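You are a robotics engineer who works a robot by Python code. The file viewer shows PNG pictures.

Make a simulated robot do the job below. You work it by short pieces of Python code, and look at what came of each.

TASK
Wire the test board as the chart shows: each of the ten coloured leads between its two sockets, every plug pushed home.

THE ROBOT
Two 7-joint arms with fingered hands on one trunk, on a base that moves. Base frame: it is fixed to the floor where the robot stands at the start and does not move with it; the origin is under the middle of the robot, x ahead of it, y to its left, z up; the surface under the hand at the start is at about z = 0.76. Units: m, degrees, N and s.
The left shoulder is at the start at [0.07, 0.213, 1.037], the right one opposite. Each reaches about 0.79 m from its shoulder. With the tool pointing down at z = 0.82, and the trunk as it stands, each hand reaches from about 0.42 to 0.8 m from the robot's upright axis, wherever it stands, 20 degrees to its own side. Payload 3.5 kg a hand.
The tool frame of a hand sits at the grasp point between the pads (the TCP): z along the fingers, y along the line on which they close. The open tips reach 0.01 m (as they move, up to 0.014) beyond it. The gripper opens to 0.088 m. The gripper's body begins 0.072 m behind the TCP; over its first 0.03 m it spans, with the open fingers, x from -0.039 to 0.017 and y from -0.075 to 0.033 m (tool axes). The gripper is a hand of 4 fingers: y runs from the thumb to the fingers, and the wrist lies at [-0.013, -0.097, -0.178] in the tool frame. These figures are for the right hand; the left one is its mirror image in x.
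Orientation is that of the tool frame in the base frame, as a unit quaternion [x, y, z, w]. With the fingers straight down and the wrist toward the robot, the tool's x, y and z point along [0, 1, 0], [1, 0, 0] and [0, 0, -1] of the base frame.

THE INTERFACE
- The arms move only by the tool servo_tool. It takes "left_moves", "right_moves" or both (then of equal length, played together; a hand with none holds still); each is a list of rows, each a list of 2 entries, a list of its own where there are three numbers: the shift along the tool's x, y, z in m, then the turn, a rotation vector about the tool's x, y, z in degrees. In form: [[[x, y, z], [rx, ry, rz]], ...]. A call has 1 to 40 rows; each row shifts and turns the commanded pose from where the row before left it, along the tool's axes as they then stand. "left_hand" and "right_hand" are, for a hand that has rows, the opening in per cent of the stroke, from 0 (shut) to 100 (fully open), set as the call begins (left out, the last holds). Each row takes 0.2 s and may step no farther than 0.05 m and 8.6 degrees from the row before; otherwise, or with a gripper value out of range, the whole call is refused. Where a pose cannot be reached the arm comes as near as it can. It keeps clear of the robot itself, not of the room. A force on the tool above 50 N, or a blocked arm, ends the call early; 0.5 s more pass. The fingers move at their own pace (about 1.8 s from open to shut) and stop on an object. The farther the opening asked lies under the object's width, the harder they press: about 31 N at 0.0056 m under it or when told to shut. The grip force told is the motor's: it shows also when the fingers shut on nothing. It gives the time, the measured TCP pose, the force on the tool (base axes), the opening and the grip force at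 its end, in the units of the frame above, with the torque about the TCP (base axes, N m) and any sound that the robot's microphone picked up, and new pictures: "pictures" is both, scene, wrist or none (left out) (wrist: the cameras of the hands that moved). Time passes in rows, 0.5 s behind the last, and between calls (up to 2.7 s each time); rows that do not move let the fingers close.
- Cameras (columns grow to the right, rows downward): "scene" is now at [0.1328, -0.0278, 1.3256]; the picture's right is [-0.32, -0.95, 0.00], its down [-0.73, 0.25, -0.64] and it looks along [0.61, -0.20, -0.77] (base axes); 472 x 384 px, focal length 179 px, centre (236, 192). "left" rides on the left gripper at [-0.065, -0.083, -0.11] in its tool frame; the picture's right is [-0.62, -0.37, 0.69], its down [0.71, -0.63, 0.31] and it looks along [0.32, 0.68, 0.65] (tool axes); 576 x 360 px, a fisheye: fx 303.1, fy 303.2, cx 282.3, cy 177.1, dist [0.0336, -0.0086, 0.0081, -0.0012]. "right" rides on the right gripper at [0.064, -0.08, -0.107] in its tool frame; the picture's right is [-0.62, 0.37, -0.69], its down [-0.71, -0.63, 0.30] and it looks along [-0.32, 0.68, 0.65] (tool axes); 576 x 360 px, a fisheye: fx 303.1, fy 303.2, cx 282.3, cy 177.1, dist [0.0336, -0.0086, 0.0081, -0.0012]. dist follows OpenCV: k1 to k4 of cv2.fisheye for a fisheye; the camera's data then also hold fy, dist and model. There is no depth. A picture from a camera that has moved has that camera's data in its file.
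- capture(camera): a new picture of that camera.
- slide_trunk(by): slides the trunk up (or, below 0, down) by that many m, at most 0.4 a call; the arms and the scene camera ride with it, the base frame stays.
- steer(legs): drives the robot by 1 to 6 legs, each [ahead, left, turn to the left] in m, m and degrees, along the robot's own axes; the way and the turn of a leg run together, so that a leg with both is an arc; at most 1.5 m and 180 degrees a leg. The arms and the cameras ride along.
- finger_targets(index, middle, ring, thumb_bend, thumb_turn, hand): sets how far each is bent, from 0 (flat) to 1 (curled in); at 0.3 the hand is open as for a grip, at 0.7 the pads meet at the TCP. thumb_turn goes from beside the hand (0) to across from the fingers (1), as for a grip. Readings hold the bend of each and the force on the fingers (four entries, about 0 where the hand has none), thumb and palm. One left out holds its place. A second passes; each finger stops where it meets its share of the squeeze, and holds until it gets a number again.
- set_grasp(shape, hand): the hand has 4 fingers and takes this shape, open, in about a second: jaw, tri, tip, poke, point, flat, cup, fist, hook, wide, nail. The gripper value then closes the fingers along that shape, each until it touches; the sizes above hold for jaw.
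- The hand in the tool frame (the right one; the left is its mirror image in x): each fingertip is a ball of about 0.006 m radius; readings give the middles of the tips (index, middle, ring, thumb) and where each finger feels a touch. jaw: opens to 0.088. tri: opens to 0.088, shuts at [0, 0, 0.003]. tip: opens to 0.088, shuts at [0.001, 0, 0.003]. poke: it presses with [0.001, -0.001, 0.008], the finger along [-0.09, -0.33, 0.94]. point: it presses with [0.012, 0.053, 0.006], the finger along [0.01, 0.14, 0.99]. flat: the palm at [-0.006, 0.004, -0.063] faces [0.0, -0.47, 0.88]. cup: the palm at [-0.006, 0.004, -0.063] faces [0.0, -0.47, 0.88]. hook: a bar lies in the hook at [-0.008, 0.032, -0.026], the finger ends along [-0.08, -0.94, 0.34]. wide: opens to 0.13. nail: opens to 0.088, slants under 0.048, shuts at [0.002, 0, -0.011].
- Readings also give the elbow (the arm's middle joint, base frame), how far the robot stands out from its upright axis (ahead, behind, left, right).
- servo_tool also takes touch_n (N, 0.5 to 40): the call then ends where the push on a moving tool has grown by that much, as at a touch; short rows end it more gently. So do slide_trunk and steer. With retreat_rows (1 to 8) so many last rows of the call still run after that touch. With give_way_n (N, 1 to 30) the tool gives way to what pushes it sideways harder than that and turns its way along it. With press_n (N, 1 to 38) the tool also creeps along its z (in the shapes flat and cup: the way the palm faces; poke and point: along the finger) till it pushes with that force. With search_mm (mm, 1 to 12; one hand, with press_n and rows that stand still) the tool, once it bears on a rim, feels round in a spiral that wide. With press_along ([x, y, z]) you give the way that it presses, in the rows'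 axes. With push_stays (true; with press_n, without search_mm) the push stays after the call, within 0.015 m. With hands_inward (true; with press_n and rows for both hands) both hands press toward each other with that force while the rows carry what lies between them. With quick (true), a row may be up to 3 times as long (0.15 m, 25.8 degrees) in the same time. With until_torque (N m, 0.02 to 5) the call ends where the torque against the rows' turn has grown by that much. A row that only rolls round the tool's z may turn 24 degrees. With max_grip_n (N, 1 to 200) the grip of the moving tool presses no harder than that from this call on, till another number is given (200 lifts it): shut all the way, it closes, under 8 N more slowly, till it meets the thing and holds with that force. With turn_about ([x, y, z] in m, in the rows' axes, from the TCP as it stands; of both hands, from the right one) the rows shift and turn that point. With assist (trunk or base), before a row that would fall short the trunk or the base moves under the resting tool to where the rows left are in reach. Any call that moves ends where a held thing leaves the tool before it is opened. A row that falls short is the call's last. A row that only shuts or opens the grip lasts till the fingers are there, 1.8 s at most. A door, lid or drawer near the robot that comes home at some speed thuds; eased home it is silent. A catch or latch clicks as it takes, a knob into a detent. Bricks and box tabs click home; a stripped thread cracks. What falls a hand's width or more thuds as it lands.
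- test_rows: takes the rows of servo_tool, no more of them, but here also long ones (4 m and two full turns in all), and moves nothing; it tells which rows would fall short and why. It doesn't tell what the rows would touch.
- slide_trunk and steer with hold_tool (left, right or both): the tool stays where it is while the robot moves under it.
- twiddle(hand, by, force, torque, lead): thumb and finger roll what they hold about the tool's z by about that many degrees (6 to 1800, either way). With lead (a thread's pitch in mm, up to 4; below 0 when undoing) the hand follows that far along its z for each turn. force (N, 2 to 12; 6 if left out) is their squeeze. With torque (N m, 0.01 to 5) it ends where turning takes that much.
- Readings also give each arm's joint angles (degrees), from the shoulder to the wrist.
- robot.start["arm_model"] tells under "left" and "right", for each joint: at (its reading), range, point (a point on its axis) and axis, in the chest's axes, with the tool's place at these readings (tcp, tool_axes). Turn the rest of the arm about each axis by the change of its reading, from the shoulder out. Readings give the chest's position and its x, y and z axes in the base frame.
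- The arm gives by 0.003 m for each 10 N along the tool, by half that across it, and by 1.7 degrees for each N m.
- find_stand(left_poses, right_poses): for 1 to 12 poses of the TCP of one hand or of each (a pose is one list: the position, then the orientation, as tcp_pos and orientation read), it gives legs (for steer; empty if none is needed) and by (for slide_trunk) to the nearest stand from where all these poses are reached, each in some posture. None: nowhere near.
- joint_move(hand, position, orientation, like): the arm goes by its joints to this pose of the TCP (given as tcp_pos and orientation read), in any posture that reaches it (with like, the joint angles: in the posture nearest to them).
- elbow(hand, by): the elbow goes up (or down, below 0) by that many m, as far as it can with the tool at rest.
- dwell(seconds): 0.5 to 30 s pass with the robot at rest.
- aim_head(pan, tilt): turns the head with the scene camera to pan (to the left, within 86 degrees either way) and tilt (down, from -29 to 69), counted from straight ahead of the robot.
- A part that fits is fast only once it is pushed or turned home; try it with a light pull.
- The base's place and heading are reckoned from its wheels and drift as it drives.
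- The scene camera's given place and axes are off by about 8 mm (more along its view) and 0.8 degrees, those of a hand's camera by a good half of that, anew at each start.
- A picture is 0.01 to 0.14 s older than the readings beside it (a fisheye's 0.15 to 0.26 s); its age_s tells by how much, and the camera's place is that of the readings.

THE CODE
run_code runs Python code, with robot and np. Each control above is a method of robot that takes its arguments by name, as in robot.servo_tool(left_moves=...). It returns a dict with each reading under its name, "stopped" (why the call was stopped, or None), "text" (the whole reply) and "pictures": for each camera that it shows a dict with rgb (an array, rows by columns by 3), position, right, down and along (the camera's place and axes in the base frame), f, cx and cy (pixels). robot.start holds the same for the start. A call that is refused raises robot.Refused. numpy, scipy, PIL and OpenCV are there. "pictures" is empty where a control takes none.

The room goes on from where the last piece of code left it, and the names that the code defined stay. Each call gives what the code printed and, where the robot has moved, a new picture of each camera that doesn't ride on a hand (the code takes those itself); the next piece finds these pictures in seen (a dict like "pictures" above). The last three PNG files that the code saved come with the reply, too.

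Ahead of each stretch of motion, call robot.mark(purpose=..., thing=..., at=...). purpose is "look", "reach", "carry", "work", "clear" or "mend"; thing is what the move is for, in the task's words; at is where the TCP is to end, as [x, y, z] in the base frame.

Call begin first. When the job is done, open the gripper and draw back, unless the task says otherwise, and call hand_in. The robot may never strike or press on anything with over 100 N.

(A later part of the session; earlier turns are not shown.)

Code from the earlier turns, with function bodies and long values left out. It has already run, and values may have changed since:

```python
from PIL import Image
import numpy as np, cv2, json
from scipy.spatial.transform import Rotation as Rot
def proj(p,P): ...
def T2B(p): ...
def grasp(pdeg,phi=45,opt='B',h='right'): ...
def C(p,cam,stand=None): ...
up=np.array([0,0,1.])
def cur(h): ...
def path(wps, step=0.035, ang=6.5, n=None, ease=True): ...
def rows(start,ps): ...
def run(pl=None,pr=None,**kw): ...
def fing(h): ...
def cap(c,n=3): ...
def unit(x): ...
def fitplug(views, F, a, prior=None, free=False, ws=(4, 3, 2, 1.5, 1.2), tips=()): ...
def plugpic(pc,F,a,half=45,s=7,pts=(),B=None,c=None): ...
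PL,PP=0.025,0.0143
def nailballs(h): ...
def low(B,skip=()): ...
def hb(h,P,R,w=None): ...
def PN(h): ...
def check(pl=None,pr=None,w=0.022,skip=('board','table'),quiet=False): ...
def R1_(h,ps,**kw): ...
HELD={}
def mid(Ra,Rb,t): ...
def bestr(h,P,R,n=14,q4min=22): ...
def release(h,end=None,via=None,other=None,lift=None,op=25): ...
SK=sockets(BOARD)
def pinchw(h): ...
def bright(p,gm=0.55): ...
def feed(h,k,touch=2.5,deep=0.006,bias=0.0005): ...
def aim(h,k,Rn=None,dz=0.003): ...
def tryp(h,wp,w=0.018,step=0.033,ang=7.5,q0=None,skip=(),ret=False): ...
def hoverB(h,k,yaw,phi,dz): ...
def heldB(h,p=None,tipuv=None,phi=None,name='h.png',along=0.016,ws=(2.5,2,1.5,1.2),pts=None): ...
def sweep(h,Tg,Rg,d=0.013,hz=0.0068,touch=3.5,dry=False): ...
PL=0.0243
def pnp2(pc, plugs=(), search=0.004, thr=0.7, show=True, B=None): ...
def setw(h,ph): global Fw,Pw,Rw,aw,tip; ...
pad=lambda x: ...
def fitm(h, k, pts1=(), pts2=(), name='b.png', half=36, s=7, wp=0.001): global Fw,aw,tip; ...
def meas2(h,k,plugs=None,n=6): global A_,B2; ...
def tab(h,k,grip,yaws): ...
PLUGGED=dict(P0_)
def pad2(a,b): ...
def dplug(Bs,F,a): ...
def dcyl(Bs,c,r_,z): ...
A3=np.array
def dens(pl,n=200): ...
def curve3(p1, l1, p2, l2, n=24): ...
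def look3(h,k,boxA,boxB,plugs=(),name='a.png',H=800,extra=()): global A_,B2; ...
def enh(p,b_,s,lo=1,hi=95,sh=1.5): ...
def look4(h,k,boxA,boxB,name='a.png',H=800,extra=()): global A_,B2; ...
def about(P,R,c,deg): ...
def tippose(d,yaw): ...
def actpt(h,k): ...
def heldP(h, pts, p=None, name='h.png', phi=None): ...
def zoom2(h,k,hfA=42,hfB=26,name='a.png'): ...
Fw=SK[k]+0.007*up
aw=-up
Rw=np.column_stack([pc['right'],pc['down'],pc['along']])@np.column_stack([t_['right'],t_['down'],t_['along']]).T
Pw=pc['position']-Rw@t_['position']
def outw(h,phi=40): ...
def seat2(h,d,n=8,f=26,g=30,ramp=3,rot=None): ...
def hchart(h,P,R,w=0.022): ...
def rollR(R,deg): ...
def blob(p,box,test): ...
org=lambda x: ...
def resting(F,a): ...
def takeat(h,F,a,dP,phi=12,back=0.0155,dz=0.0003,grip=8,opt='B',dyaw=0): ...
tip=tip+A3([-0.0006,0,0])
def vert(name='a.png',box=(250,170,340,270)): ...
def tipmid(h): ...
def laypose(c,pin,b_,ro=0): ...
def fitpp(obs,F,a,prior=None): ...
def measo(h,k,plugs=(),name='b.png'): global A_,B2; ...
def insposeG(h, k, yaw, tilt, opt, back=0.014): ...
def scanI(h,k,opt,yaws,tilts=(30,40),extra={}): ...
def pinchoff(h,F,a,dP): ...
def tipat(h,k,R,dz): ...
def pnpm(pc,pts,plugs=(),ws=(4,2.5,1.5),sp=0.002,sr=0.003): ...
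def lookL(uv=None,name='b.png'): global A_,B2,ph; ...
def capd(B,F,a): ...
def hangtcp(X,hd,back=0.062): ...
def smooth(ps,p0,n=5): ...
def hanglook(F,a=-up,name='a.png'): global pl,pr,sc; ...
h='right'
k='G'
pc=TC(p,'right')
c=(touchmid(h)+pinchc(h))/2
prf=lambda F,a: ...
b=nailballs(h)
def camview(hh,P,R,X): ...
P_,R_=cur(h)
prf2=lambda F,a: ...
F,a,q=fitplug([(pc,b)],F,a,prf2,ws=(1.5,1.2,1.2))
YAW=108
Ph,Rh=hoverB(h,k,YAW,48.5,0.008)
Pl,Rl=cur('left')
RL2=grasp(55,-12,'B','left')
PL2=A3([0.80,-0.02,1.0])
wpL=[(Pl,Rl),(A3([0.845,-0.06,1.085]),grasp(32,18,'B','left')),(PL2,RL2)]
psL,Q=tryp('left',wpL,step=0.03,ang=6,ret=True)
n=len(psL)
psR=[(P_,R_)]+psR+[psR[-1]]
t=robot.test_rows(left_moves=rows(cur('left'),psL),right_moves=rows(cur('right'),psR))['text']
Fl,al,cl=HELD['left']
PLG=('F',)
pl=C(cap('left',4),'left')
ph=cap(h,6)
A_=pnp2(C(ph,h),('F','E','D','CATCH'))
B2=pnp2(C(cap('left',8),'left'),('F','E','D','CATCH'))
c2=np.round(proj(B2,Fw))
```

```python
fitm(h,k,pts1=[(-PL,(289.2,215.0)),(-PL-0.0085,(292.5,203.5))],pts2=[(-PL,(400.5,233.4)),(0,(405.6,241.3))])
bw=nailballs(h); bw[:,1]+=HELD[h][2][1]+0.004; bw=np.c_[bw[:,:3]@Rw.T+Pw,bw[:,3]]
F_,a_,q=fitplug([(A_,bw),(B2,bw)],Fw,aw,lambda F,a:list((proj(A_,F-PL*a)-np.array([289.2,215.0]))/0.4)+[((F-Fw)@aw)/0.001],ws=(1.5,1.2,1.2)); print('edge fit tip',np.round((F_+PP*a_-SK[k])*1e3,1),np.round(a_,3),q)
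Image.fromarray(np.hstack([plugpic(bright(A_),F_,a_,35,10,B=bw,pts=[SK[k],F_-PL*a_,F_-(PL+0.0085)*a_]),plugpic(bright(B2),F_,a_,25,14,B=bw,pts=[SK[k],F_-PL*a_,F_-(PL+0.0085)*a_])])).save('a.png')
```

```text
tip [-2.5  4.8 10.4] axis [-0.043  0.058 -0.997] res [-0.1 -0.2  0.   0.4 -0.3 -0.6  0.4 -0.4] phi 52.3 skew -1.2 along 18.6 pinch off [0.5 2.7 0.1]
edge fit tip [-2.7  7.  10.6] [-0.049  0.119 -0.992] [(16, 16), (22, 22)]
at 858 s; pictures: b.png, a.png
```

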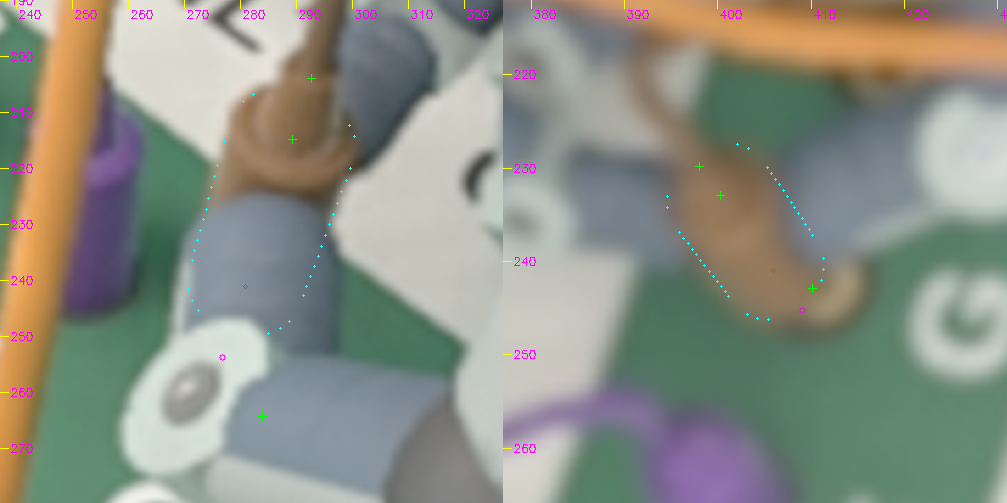

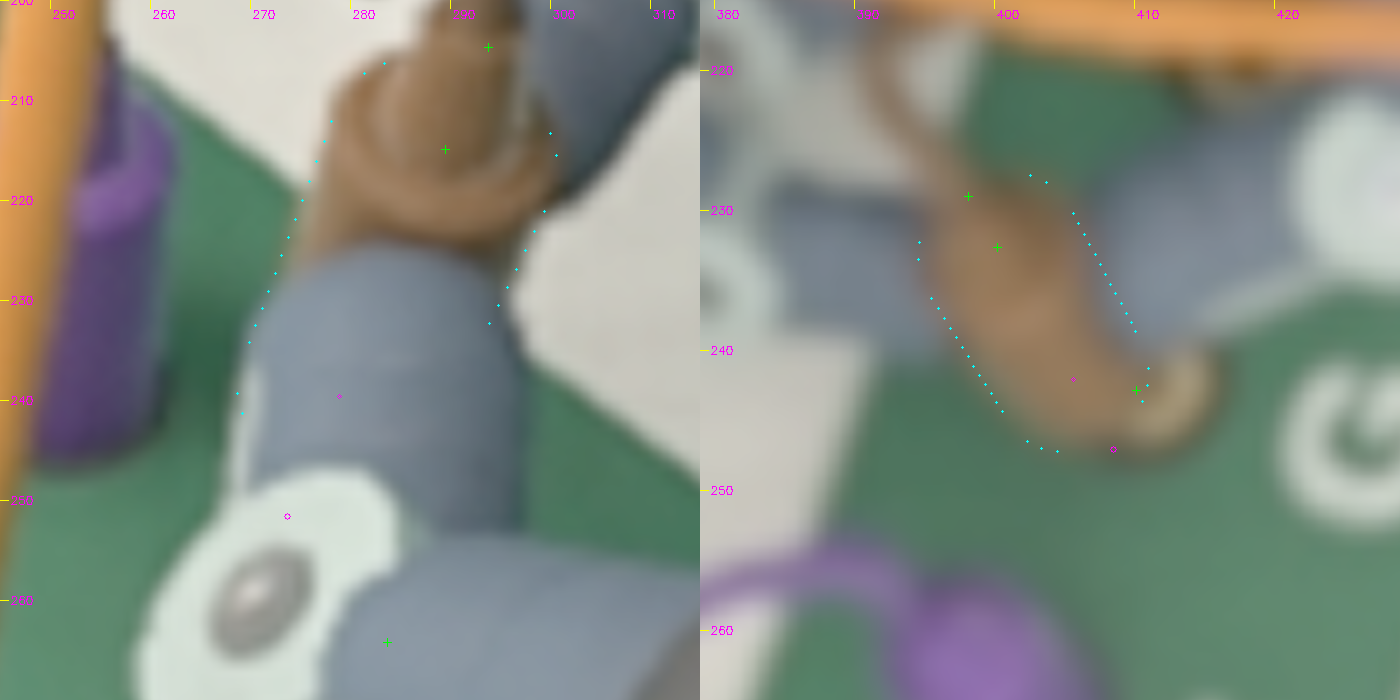

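```python
aw=unit(0.7*a_+0.3*aw); Fw=0.7*F_+0.3*Fw; tip=Fw+PP*aw; HELD[h]=(Rw.T@(Fw-Pw),Rw.T@aw,HELD[h][2])
def vertR(h):
    ax=np.cross(aw,-up); return Rot.from_rotvec(unit(ax)*np.arcsin(np.linalg.norm(ax))).as_matrix()@cur(h)[1]
Rn=vertR(h); ps=aim(h,k,Rn); Qs=check(pr=ps,w=0.012)
robot.mark(purpose='work',thing='brown lead plug into G',at=list(T2B(ps[-1][0]-0.017*up)))
r=R1_(h,ps)
def two(h,k,PL1,PL2,rear1=None,name='a.png',sA=10,fit=True):
    global ph,A_,B2,Fw,aw,tip
    o='left' if h=='right' else 'right'
    ph=cap(h,6); A_=pnp2(C(ph,h),PL1); setw(h,ph); B2=pnp2(C(cap(o,8),o),PL2)
    print('pred tip',np.round((tip-SK[k])*1e3,1),np.round(aw,3))
    bw=nailballs(h); bw[:,1]+=HELD[h][2][1]+0.004; bw=np.c_[bw[:,:3]@Rw.T+Pw,bw[:,3]]; F0,a0=Fw.copy(),aw.copy()
    if fit:
        F_,a_,q=fitplug([(A_,bw),(B2,bw)],Fw,aw,lambda F,a:list((F-PL*a-(F0-PL*a0))/0.0007)+list((a-a0)/0.04),ws=(1.5,1.2,1.2)); print('edge fit tip',np.round((F_+PP*a_-SK[k])*1e3,1),np.round(a_,3),q)
    else: F_,a_=Fw,aw
    pts=[SK[k],F_-PL*a_,F_-(PL+0.0085)*a_]
    Image.fromarray(np.hstack([plugpic(bright(A_),F_,a_,35,10,B=bw,pts=pts),plugpic(bright(B2),F_,a_,25,14,B=bw,pts=pts)])).save(name); return F_,a_
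F_,a_=two(h,k,('F','E','D','CATCH'),('F','E','D','CATCH'))
```

```text
right 6 rows; near: {} end q [ 85.  24.   8.  73. -43.  -3. -27.] 
arm gap 0.108
t 859.6 stopped None base [0.3113, 0.0254, -18.6] chest [0.3175, 0.021, 1.2621]
right T [ 0.7904 -0.0658  0.8179] F [-0.1, 0.4, 0.0] w 0.0059 gf 13.9 q [85.8, 23.5, 8.0, 74.0, -43.0, -3.0, -27.5] elbT [ 0.617 -0.235  1.212]
  err right [-1.8  0.8 -1.9] [0.1 0.2 0.7]
pnp2 ['AIM'] [-0.7 -3.7 -0.4] [ 0.03 -0.    0.16]
pose diff [0.9 2.2 3.2]
pnp2 ['G', 'AIM'] [-0.6  2.2 -0.1] [-0.3  -0.11  0.03]
pred tip [-0.1  0.4  2.3] [-0.004  0.002 -1.   ]
edge fit tip [0.3 0.9 2.3] [-0.004  0.009 -1.   ] [(15, 14), (15, 14)]
at 860 s; pictures: scene, a.png
```

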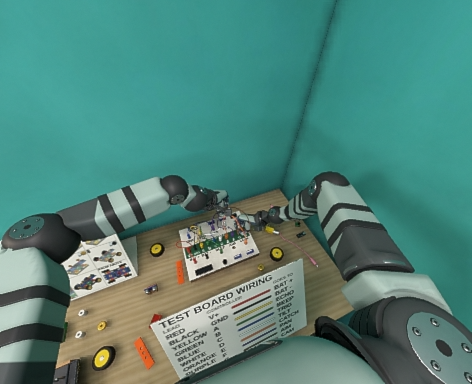

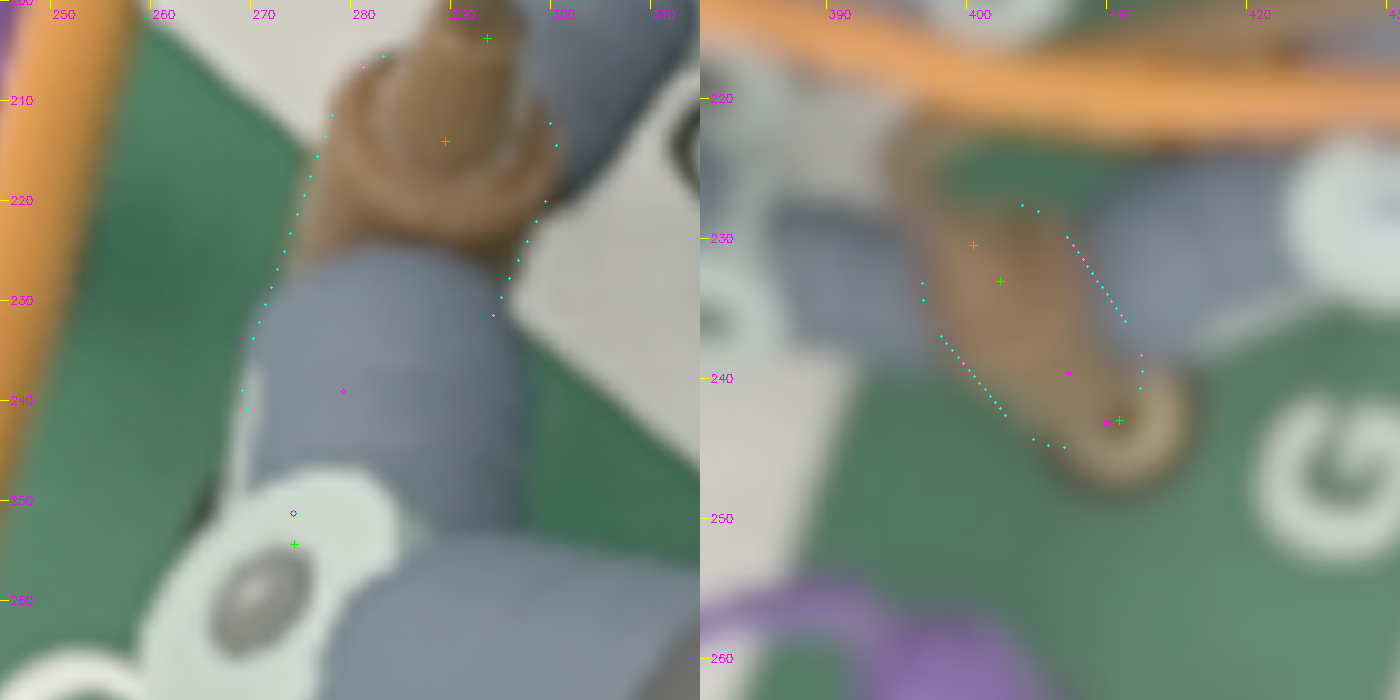

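```python
Fw,aw=(F_+Fw)/2,unit(a_+aw); tip=Fw+PP*aw; HELD[h]=(Rw.T@(Fw-Pw),Rw.T@aw,HELD[h][2])
feed(h,k,touch=2.5)
F_,a_=two(h,k,('F','E','D','CATCH'),('F','E','D','CATCH')); print(outw(h))
```

```text
t 862.5 stopped stopped in row 11 (right hand): the force on the tool changed by as much as was asked; the commanded pose now lies on the row's line, as far along as the tool got base [0.3113, 0.0254, -18.6] chest [0.3172, 0.021, 1.2621]
right T [ 0.7915 -0.0642  0.8134] F [-0.1, -0.7, -1.1] w 0.0066 gf 13.7 q [84.4, 23.2, 8.5, 72.2, -43.0, -3.2, -27.1] elbT [ 0.618 -0.231  1.203]
  err right [1.3 2.2 3.5] [ 0.   0.  -0.1]
tip rel socket mm [ 1.3  2.2 -2.2] F [-0.1, -0.7, -1.1]
right ff [11.3, 0.1, 0.0, 0.1, 12.2, 0.1] tips [0.0029, 0.0068, -0.0106] [0.0027, -0.0113, -0.0122] ['right_touch: [[0.0034, 0.004, -0.009], -, -, [0.0017, -0.0064, -0.0091]]']
pnp2 ['AIM'] [-1.3 -2.3  0.2] [0.04 0.   0.13]
pose diff [-0.1  1.8  0.4]
pnp2 ['AIM'] [-0.5  2.6  0.1] [-0.07 -0.02  0.26]
pred tip [ 0.2  1.8 -4.9] [-0.005  0.006 -1.   ]
edge fit tip [ 0.6  0.8 -4.8] [ 0.003 -0.031 -1.   ] [(20, 20), (16, 16)]
[ 1.2 -2.1]
at 862 s; pictures: scene, a.png
```

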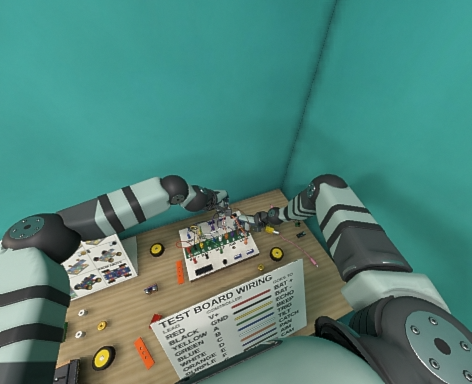

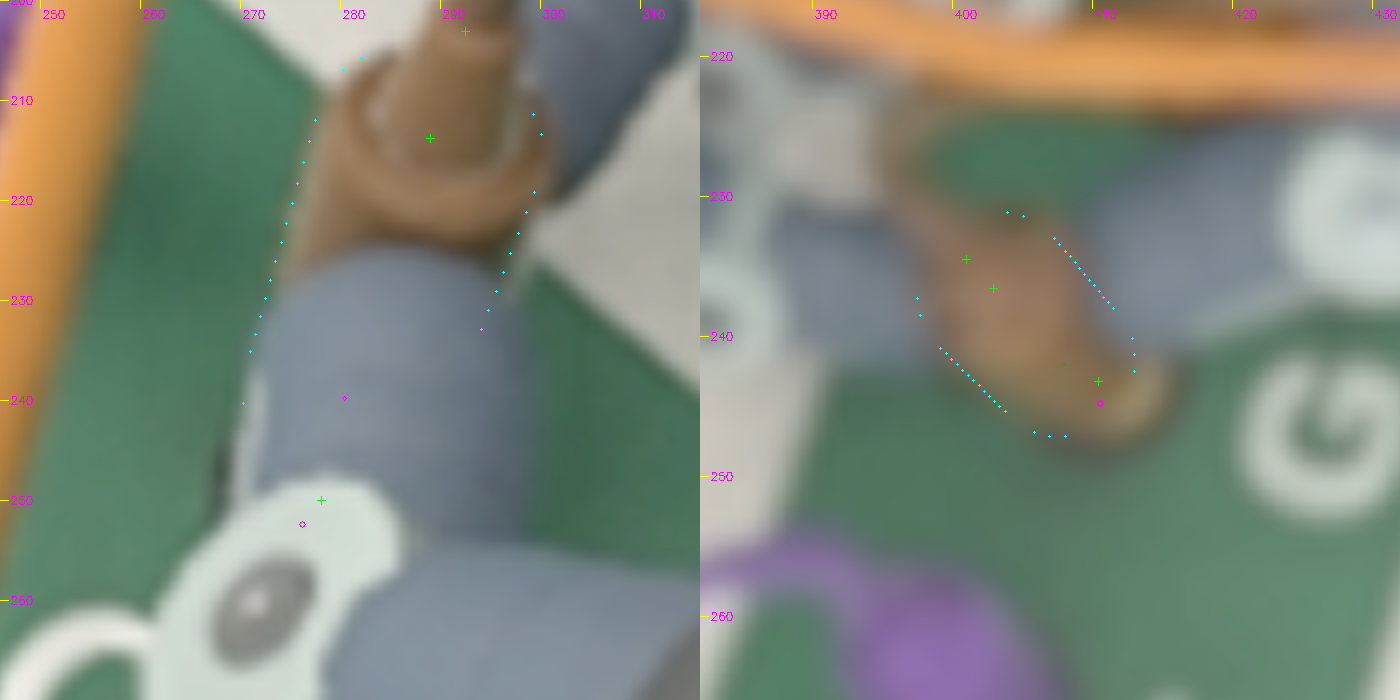

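```python
r=seat2(h,(-0.0012,-0.0005,0),n=8,f=24,g=30)
F_,a_=two(h,k,('F','E','D','CATCH'),('F','E','D','CATCH'),fit=False)
Image.fromarray(np.hstack([plugpic(bright(A_),SK[k]+0.0005*up,-up,45,7,pts=[SK[k]+0.0248*up,SK[k]+0.0333*up]),plugpic(bright(B2),SK[k]+0.0005*up,-up,25,12.6,pts=[SK[k]+0.0248*up])])).save('a.png')
```

```text
t 864.4 stopped None base [0.3113, 0.0253, -18.6] chest [0.3131, 0.0231, 1.2614]
right T [ 0.7934 -0.0665  0.8001] F [-6.6, -4.4, 22.2] w 0.0067 gf 30.5 q [80.2, 23.0, 9.9, 66.6, -43.9, -4.6, -26.1] elbT [ 0.611 -0.232  1.187]
  err right [  3.1  -1.8 -13.3] [ 0.3 -0.6 -0. ]
right ff [27.5, 0.0, 0.0, 0.0, 35.0, 0.0] tips [0.0029, 0.0068, -0.0106] [0.005, -0.0124, -0.0116] ['right_touch: [[0.0047, 0.0039, -0.0071], -, -, [0.0042, -0.0079, -0.0064]]']
['heard: snap'] moved mm [  1.9  -2.3 -13.3] F (T) [-5.1 -6.  22.2] outw [ 3.  -3.2]
pnp2 ['AIM'] [-1.1 -2.1 -2.9] [ 0.04 -0.07  0.05]
pose diff [-1.5  1.2  3.9]
pnp2 ['AIM'] [-0.9  1.2  0.4] [-0.03 -0.06  0.25]
pred tip [  0.9  -0.9 -14.8] [ 0.006  0.011 -1.   ]
at 864 s; pictures: scene, a.png
```

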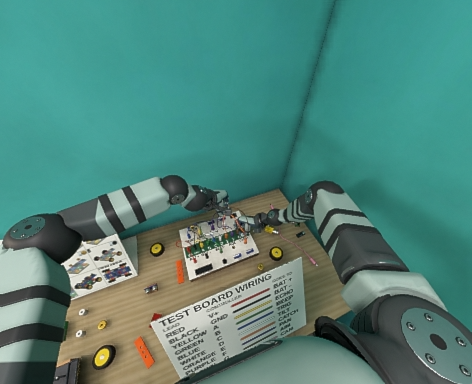

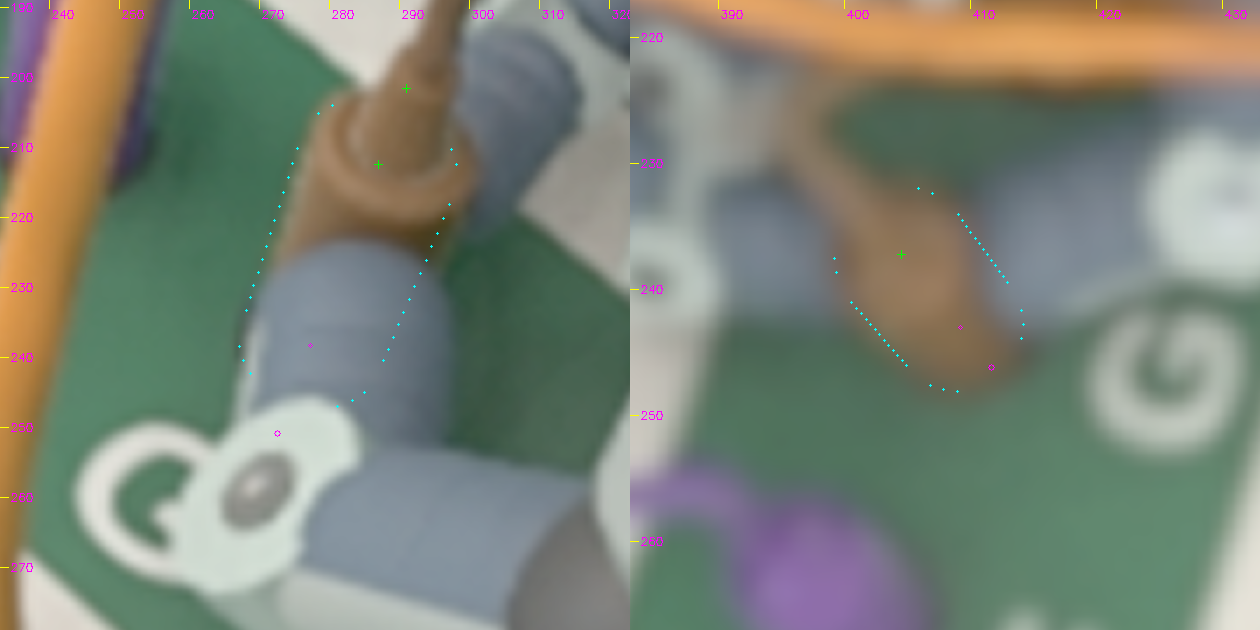

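```python
PLUGGED['G']='brown'
P,R=cur(h); RO=grasp(108,40,'A'); PO=A3([0.812,-0.135,0.835])
ps=release(h,end=(PO,RO),lift=0.008)
t=robot.test_rows(right_moves=rows(cur('right'),ps))['text']; print(t[:22]); Qs=check(pr=ps,w=0.02)
if t.startswith('every'): r=R1_(h,ps,right_hand=23); fing(h); fing('left')
pl=C(cap('left',4),'left'); pr=C(cap('right',4),'right'); Image.fromarray(np.vstack([enh(pl,(0,0,576,360),2,sh=0.5,hi=99),enh(pr,(0,0,576,360),2,sh=0.5,hi=99)])).save('a.png')
```

```text
t 865.1 stopped None base [0.3114, 0.0254, -18.6] chest [0.3155, 0.02, 1.2613]
right T [ 0.7925 -0.0672  0.8017] F [-2.2, -4.8, 6.0] w 0.0046 gf 29.8 q [81.5, 23.1, 9.3, 68.6, -43.5, -3.8, -26.6] elbT [ 0.614 -0.23   1.191]
  err right [-0.8 -0.8 -6.4] [-0.3  0.5 -0.1]
right ff [25.5, 0.0, 0.1, 0.0, 27.0, 0.0] tips [0.0029, 0.0068, -0.0106] [0.0039, -0.0121, -0.011] ['right_touch: [[0.0044, 0.0038, -0.006], -, -, [0.0033, -0.0084, -0.0075]]']
every row is in reach

right 8 rows; near: {'CATCH': 0.011, 'G': 0.005} end q [ 79.  31.  12.  54. -50. -21. -18.] 
arm gap 0.112
t 867.1 stopped None base [0.3113, 0.0254, -18.6] chest [0.3178, 0.0199, 1.2618]
right T [ 0.8123 -0.1338  0.8312] F [-0.3, 0.3, -0.1] w 0.0211 gf 0.1 q [79.3, 31.0, 11.8, 55.7, -49.8, -19.6, -19.1] elbT [ 0.594 -0.265  1.186]
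  err right [ 0.3  1.2 -3.8] [-0.  0. -0.]
right ff [0.0, 0.1, 0.0, 0.1, 0.0, 0.0] tips [0.0018, 0.0166, -0.0099] [0.0021, -0.0169, -0.011] []
left ff [5.1, 0.0, 0.1, 0.0, 5.3, 0.0] tips [-0.0028, 0.0076, -0.0097] [-0.003, -0.0117, -0.0129] ['left_touch: [[-0.0025, 0.0036, -0.0089], -, -, [-0.0024, -0.0079, -0.01]]']
at 867 s; pictures: scene, a.png
```

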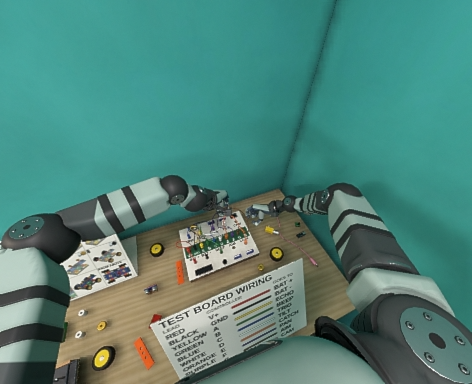

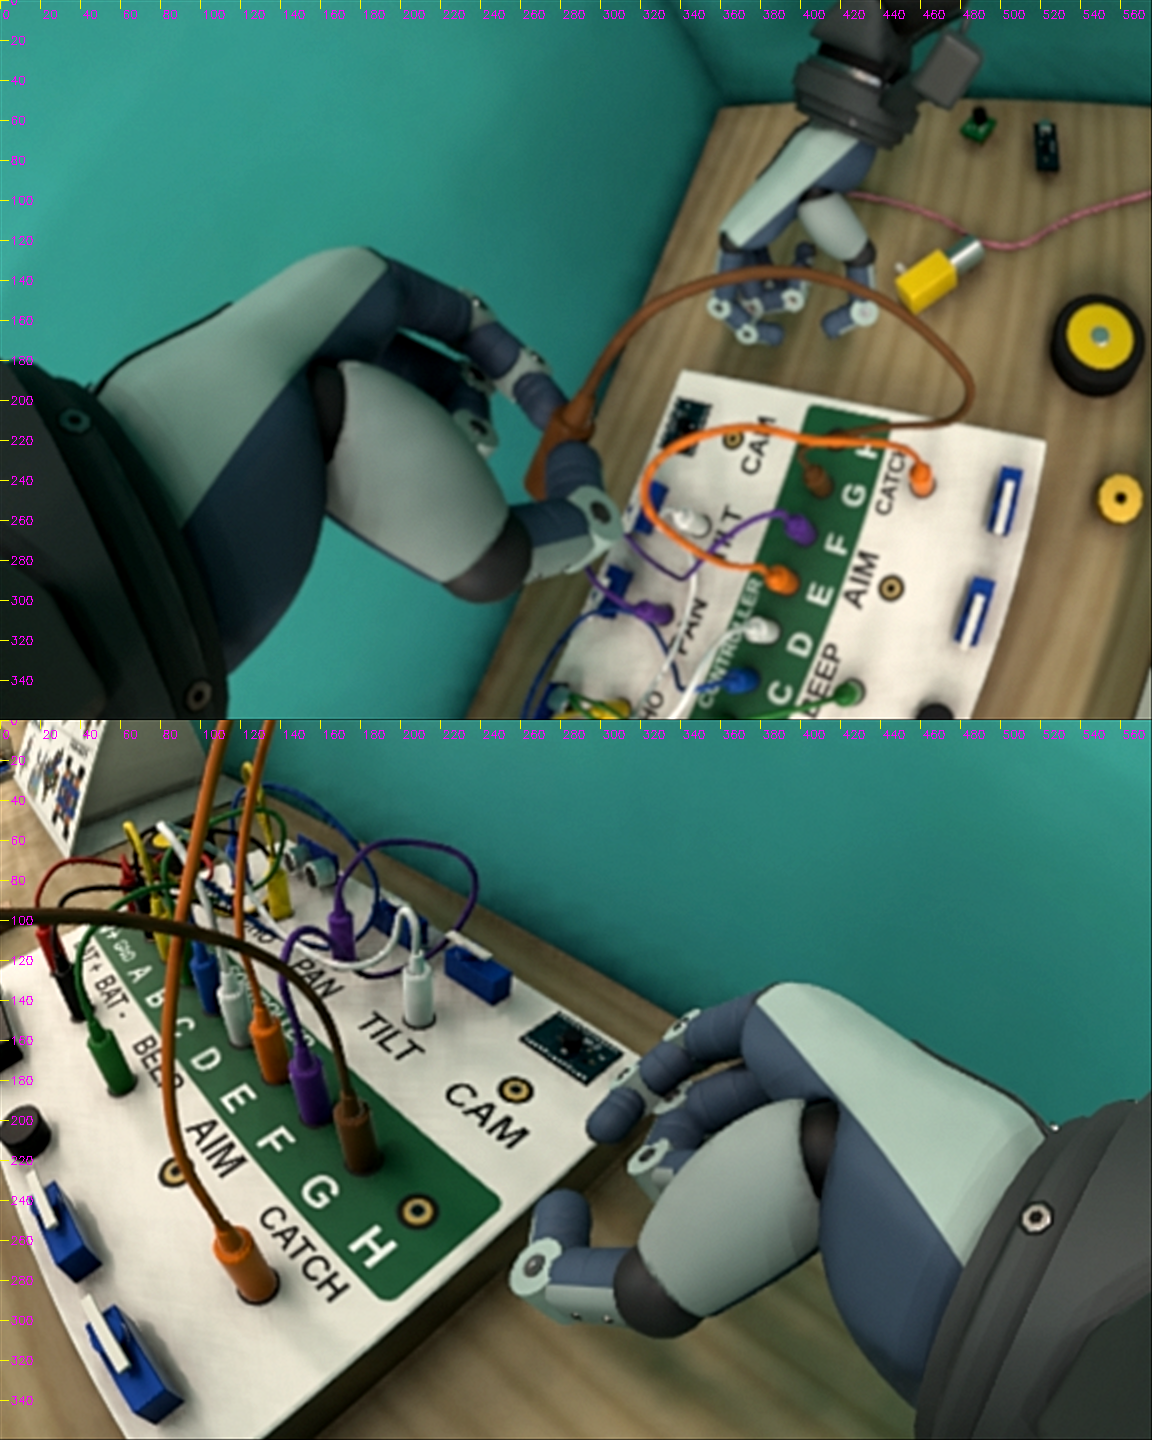

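```python
h='left'; k='AIM'
p=cap(h,6); Image.fromarray(enh(C(p,h),(245,175,325,265),9,sh=0.6,hi=98)).save('a.png')
heldB(h,p,phi=15,along=0.017,pts=[(-PL,(286.5,213.0)),(-PL-0.0085,(292.5,200.5))]); print(outw(h))
```

```text
[-0.3  0.2  0.2 -0.3 -0.3  0.8 -1.2  0.7 -0. ]
phiB 19.5 skew -3.7 off 1.9 along 18.0 [(11, 11)]
[-0.1 -1.9]
at 867 s; pictures: a.png, h.png
```

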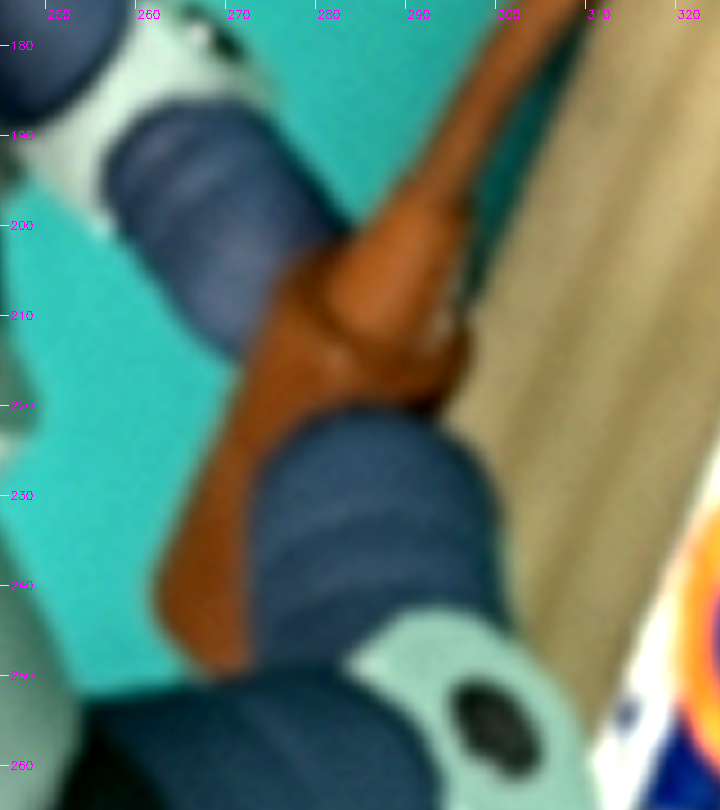

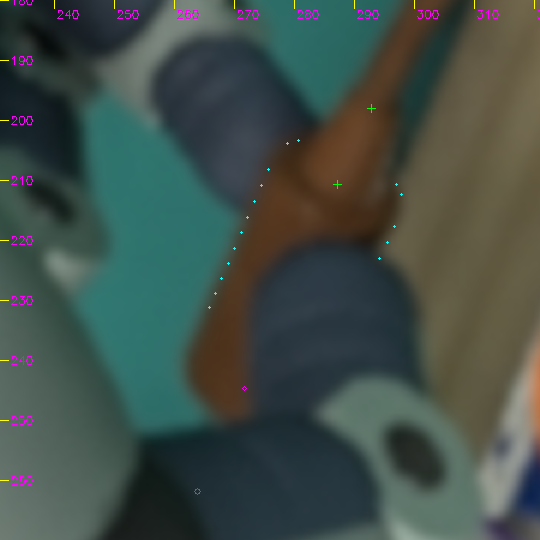

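```python
for yaw in (-150,-140,-130,-122,-112,-102):
    for ti in (32,38,44):
        R_=grasp(yaw,ti,'A','left'); P_,_=tipat(h,k,R_,-0.002); s='%d %d feed '%(yaw,ti)
        lo=low(hb(h,P_,R_,0.012),('table',)); ms=sorted(lo,key=lambda x:lo[x][0])[:3]; s+=str([(m,round(lo[m][0]*1e3,1),lo[m][1]) for m in ms])
        P2=SK[k]+0.026*up-R_@PN(h); lo=low(hb(h,P2,R_,0.012),('table',)); ms=sorted(lo,key=lambda x:lo[x][0])[:2]; s+=' | up '+str([(m,round(lo[m][0]*1e3,1),lo[m][1]) for m in ms])
        P3=SK[k]+0.0155*up-R_@PN(h); lo=low(hb(h,P3,R_,0.012),('table',)); ms=sorted(lo,key=lambda x:lo[x][0])[:2]; s+=' | seat '+str([(m,round(lo[m][0]*1e3,1),lo[m][1]) for m in ms])
        print(s,round(bestr(h,P_,R_,n=4,q4min=20)[0],3))
```

```text
-150 32 feed [('sAIM', 4.1, 17), ('F', 11.8, 11), ('CATCH', 14.1, 26)] | up [('F', 7.6, 44), ('E', 7.6, 44)] | seat [('E', -1.4, 11), ('F', 6.6, 44)] 0.091
-150 38 feed [('sAIM', 7.2, 17), ('E', 7.9, 11), ('F', 8.3, 11)] | up [('E', 3.3, 11), ('F', 6.6, 44)] | seat [('E', -6.4, 11), ('D', 5.3, 5)] 0.08
-150 44 feed [('E', 1.8, 11), ('F', 6.0, 11), ('sAIM', 10.1, 17)] | up [('E', -2.0, 11), ('F', 6.5, 44)] | seat [('E', -7.2, 8), ('D', -1.7, 5)] 0.068
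-140 32 feed [('sAIM', 2.7, 17), ('E', 11.0, 11), ('F', 15.3, 44)] | up [('E', 4.6, 44), ('F', 11.7, 38)] | seat [('E', -1.8, 11), ('board', 8.4, 17)] 0.096
-140 38 feed [('E', 4.7, 11), ('sAIM', 5.4, 17), ('F', 13.3, 44)] | up [('E', 3.1, 44), ('F', 10.8, 38)] | seat [('E', -6.3, 11), ('D', 5.4, 7)] 0.088
-140 44 feed [('E', -1.3, 11), ('sAIM', 8.1, 17), ('F', 11.8, 44)] | up [('E', -1.5, 11), ('D', 7.8, 7)] | seat [('E', -5.9, 11), ('D', -1.4, 7)] 0.079
-130 32 feed [('sAIM', 1.9, 17), ('E', 10.3, 11), ('F', 16.1, 44)] | up [('E', 4.8, 44), ('sAIM', 10.4, 17)] | seat [('E', 3.2, 11), ('D', 4.4, 11)] 0.09
-130 38 feed [('sAIM', 4.4, 17), ('E', 5.0, 11), ('F', 15.1, 44)] | up [('E', 3.4, 44), ('D', 6.1, 11)] | seat [('D', -0.5, 11), ('E', 1.9, 11)] 0.088
-130 44 feed [('E', 0.5, 11), ('sAIM', 6.7, 17), ('D', 11.1, 11)] | up [('D', 0.4, 11), ('E', 3.2, 44)] | seat [('D', -2.9, 11), ('E', 1.6, 10)] 0.08
-122 32 feed [('sAIM', 1.8, 17), ('E', 11.5, 11), ('board', 17.4, 17)] | up [('E', 7.2, 44), ('sAIM', 8.3, 17)] | seat [('D', 1.7, 11), ('sAIM', 5.2, 17)] 0.078
-122 38 feed [('sAIM', 4.0, 17), ('E', 7.8, 11), ('D', 14.1, 11)] | up [('D', 4.2, 11), ('E', 6.2, 44)] | seat [('D', -4.0, 11), ('sAIM', 5.3, 17)] 0.082
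-122 44 feed [('E', 5.3, 11), ('sAIM', 6.1, 17), ('D', 7.2, 11)] | up [('D', -2.1, 11), ('E', 6.0, 44)] | seat [('D', -7.0, 11), ('BEEP', 3.3, 5)] 0.078
-112 32 feed [('sAIM', 2.2, 17), ('E', 15.2, 11), ('F', 16.5, 38)] | up [('sAIM', 6.4, 17), ('E', 11.6, 38)] | seat [('sAIM', 2.8, 17), ('D', 4.2, 11)] 0.045
-112 38 feed [('sAIM', 4.1, 17), ('D', 12.5, 11), ('E', 13.2, 44)] | up [('sAIM', 6.4, 17), ('D', 6.8, 11)] | seat [('D', 0.6, 11), ('sAIM', 2.8, 17)] 0.065
-112 44 feed [('sAIM', 5.8, 17), ('D', 6.4, 11), ('BEEP', 10.6, 5)] | up [('D', 2.3, 11), ('sAIM', 6.3, 17)] | seat [('BEEP', -1.4, 5), ('D', -0.3, 11)] 0.069
-102 32 feed [('sAIM', 3.2, 17), ('E', 16.0, 44), ('F', 16.2, 29)] | up [('sAIM', 5.2, 17), ('BEEP', 11.0, 39)] | seat [('sAIM', 1.1, 17), ('BEEP', 7.4, 7)] -0.02
-102 38 feed [('sAIM', 4.7, 17), ('D', 14.4, 11), ('E', 14.9, 44)] | up [('sAIM', 5.1, 17), ('BEEP', 7.7, 39)] | seat [('sAIM', 1.2, 17), ('BEEP', 1.8, 7)] 0.036
-102 44 feed [('sAIM', 6.1, 17), ('BEEP', 9.8, 5), ('D', 10.3, 11)] | up [('sAIM', 5.0, 17), ('BEEP', 5.6, 39)] | seat [('BEEP', -3.6, 7), ('sAIM', 1.2, 17)] 0.051
at 867 s; pictures: none, as the robot has not moved
```

```python
YAW=-120; Rh=grasp(YAW,39,'A','left'); Ph,_=tipat(h,k,Rh,0.014); P,R=cur(h)
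wp=[(P,R),(A3([0.745,-0.025,0.975]),mid(R,Rh,0.45)),(Ph+np.array([-0.004,0.0,0.06]),mid(R,Rh,0.95)),(Ph,Rh)]
ps,Q=tryp(h,wp,w=0.012,step=0.025,ang=5,ret=True); Qs=check(pl=ps,w=0.012)
t=robot.test_rows(left_moves=rows(cur('left'),ps))['text']; print(t[:22],Ph)
if t.startswith('every'):
    robot.mark(purpose='carry',thing='brown lead plug to AIM',at=list(T2B(Ph)))
    r=R1_(h,ps+[ps[-1]]); fing(h)
    pl=C(cap('left',4),'left'); pr=C(cap('right',4),'right'); Image.fromarray(np.vstack([enh(pl,(0,0,576,360),2,sh=0.5,hi=99),enh(pr,(0,0,576,360),2,sh=0.5,hi=99)])).save('a.png')
```

```text
10 rows {'chart': 0.069} {} end [ 60.  15.  75.  78.   9.  10. -59.] lim [ 80.  35.  64.  45.  37.  93. 113.] dq 6 
left 10 rows; near: {} end q [ 60.  15.  75.  78.   9.  10. -59.] 
arm gap 0.098
every row is in reach
 [ 0.73032013 -0.04280848  0.82857216]
t 869.4 stopped None base [0.3113, 0.0254, -18.6] chest [0.3176, 0.0203, 1.2622]
left T [ 0.7303 -0.0463  0.8285] F [0.2, 0.6, 0.0] w 0.0062 gf 6.2 q [60.3, 14.3, 74.4, 78.4, 8.5, 10.6, -58.7] elbT [0.625 0.355 1.11 ]
  err left [ 0.  -3.5 -0.1] [ 0.  -0.1 -0.2]
left ff [4.9, 0.1, 0.0, 0.1, 4.8, 0.1] tips [-0.0028, 0.0076, -0.0097] [-0.003, -0.0117, -0.0129] ['left_touch: [[-0.0042, 0.004, -0.0087], -, -, [-0.0023, -0.0069, -0.0097]]']
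at 869 s; pictures: scene, a.png
```

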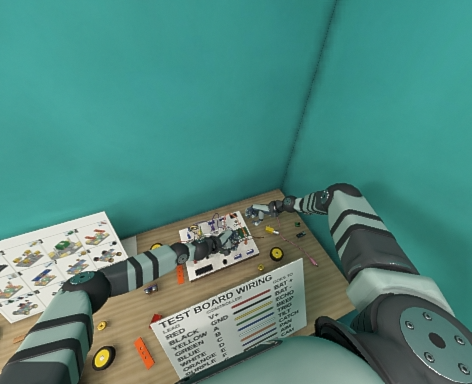

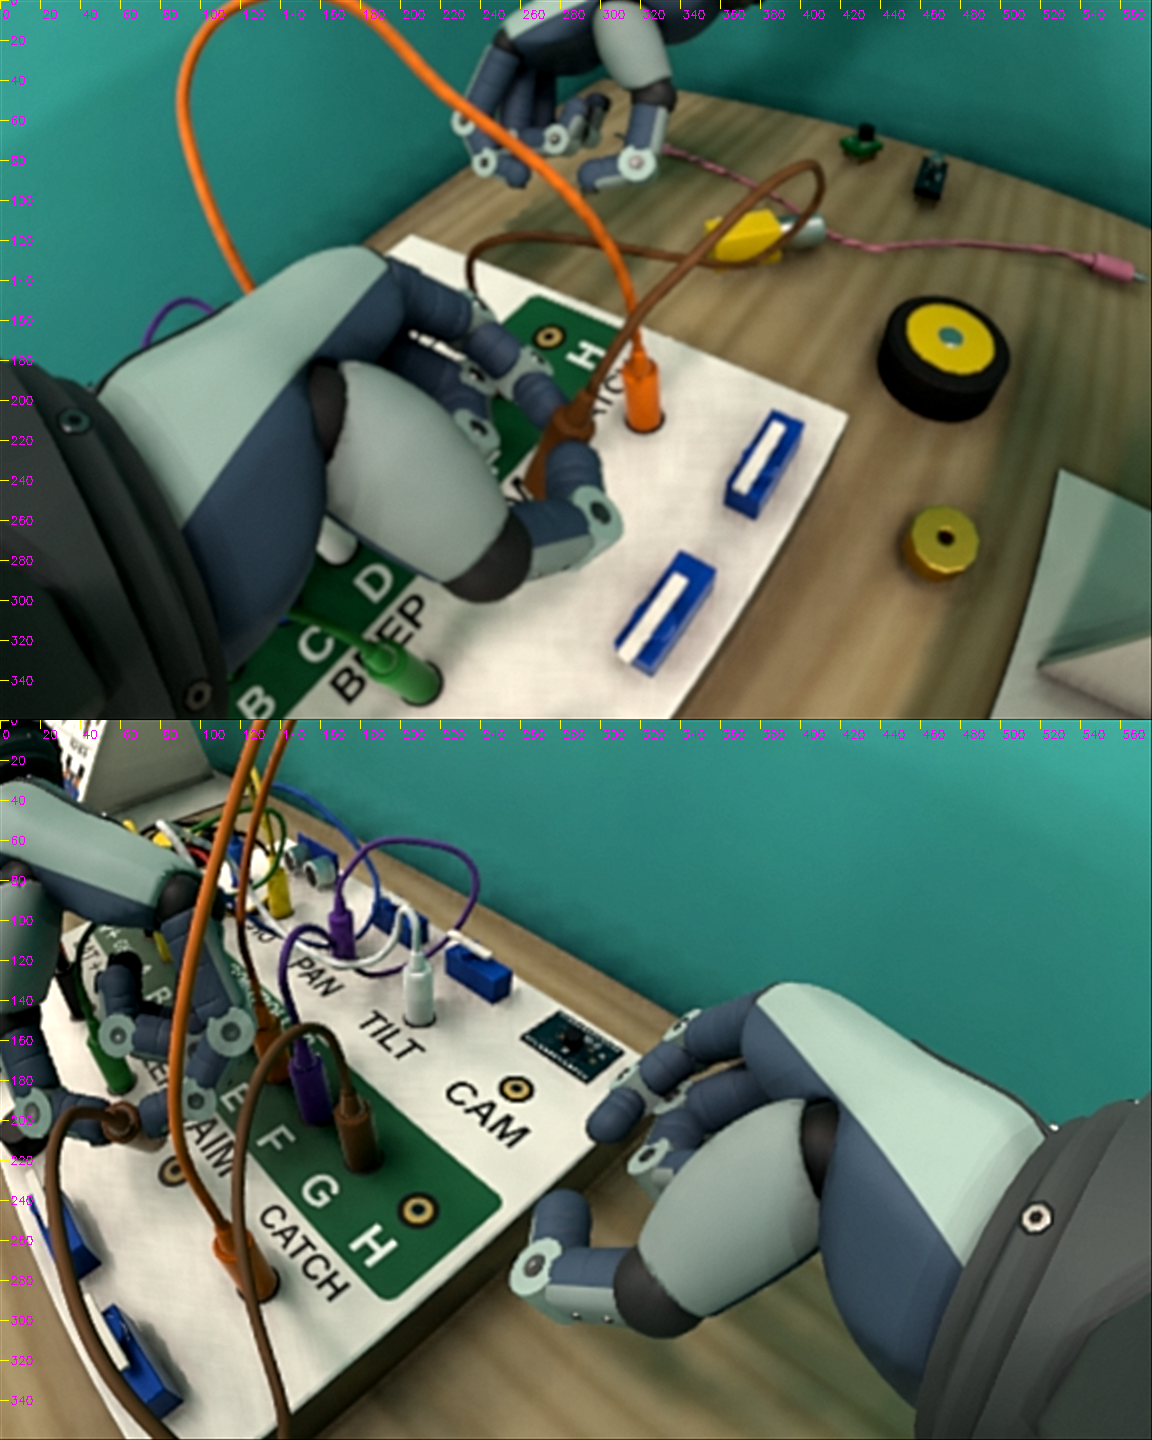

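```python
def zoomtwo(F_,a_,name='a.png',h1=38,h2=26):
    bw=nailballs(h); bw[:,1]+=HELD[h][2][1]+0.004; bw=np.c_[bw[:,:3]@Rw.T+Pw,bw[:,3]]
    pts=[SK[k],F_-PL*a_,F_-(PL+0.0085)*a_]; c1=np.round(proj(A_,F_-0.006*a_)); c2=np.round(proj(B2,F_-0.004*a_))
    top=np.hstack([plugpic(bright(A_),F_,a_,h1,300/h1,B=bw,pts=pts,c=c1)[:599,:599],plugpic(bright(B2),F_,a_,h2,300/h2,pts=pts,c=c2)[:599,:599]])
    bot=np.hstack([enh(A_,(c1[0]-h1,c1[1]-h1,c1[0]+h1,c1[1]+h1),300/h1,sh=0.7,hi=97)[:599,:599],enh(B2,(c2[0]-h2,c2[1]-h2,c2[0]+h2,c2[1]+h2),300/h2,sh=0.7,hi=97)[:599,:599]])
    Image.fromarray(np.vstack([top,bot])).save(name)
PL1=('CATCH','BEEP'); PL2=('CATCH','G','F','TILT','BEEP')
ph=cap(h,6); A_=pnp2(C(ph,h),PL1); setw(h,ph); B2=pnp2(C(cap('right',8),'right'),PL2)
print('pred tip',np.round((tip-SK[k])*1e3,1),np.round(aw,3)); zoomtwo(Fw,aw)
```

```text
pnp2 ['H'] [-2.9  1.  -1.5] [-0.07 -0.17 -0.01]
pose diff [1.5 4.6 0.3]
pnp2 ['H', 'CAM'] [-1.6 -1.9  0.9] [ 0.18 -0.23 -0.06]
pred tip [ 1.6  1.2 14.3] [ 0.208  0.485 -0.849]
at 869 s; pictures: a.png
```

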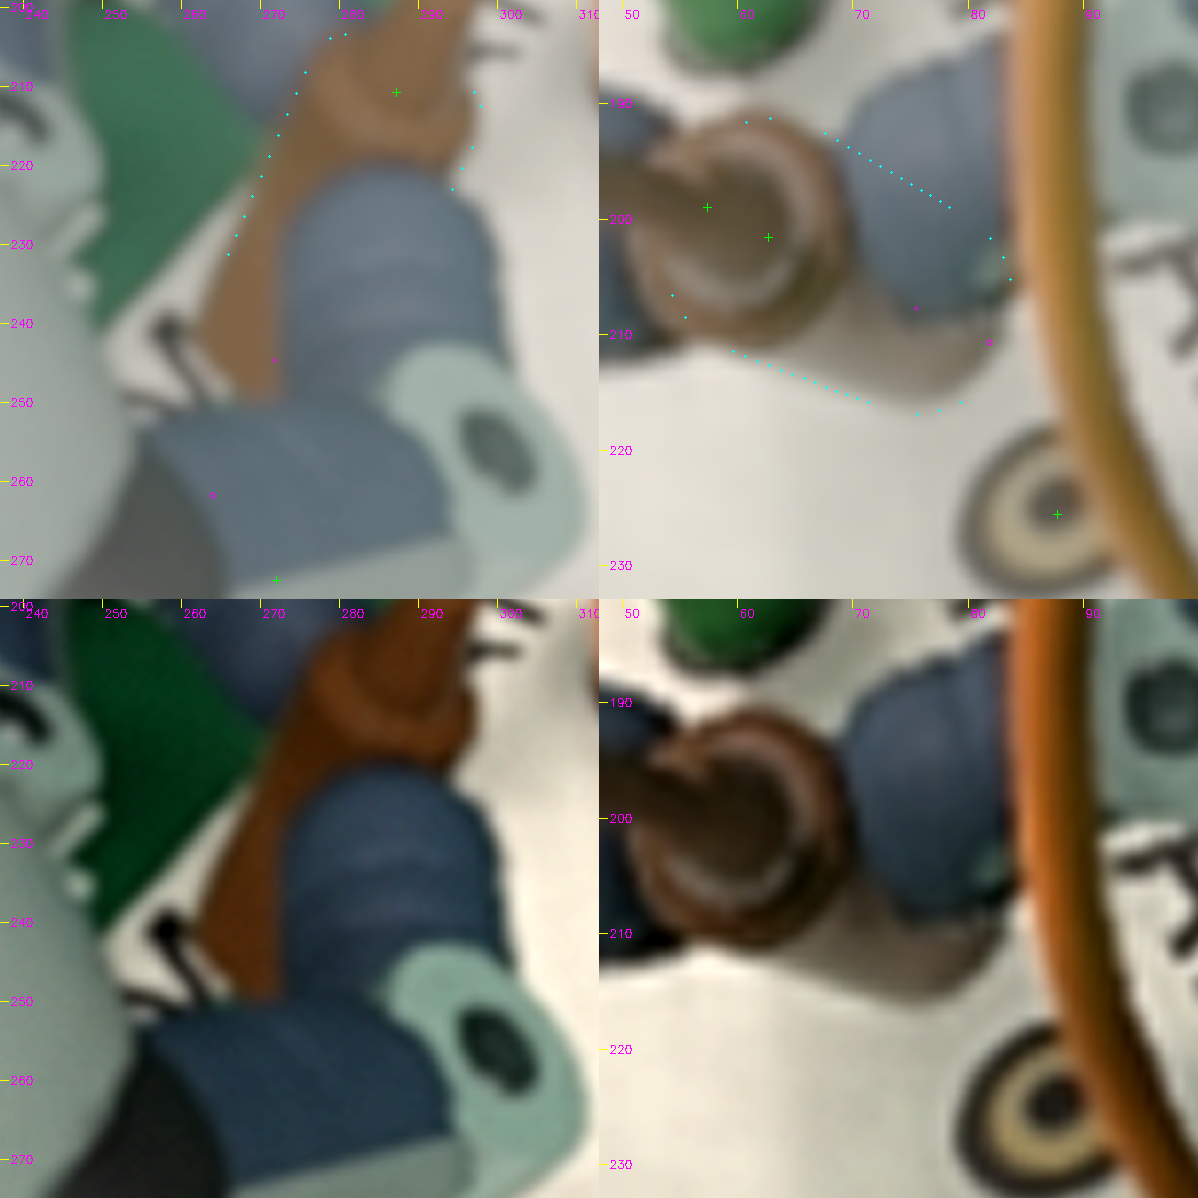

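```python
prr=cap('right',8)
B2=pnpm(C(prr,'right'),[(SK['AIM'],(87.2,223.8)),(SK['H'],proj(B2,SK['H'])),(SK['CAM'],proj(B2,SK['CAM']))],PL2)
fitm(h,k,pts1=[(-PL,(286.8,211.5)),(0,(271.3,243.5))],pts2=[(-PL,(60.5,200.7)),(0,(74.3,207.3))])
zoomtwo(Fw,aw)
```

```text
pnpm shift [0.3 3.3 0.6] [ 0.1  -0.07 -0.39] [array([0.1, 1. ]), array([-0.2, -0.2]), array([-0. , -0.1])]
tip [ 2.   0.6 14.5] axis [ 0.234  0.454 -0.86 ] res [ 0.5 -0.2  0.5  0.6  0.2 -0.7  0.8 -0.6] phi 20.5 skew -1.5 along 17.9 pinch off [-1.7 -0.3 -0.6]
at 869 s; pictures: b.png, a.png
```

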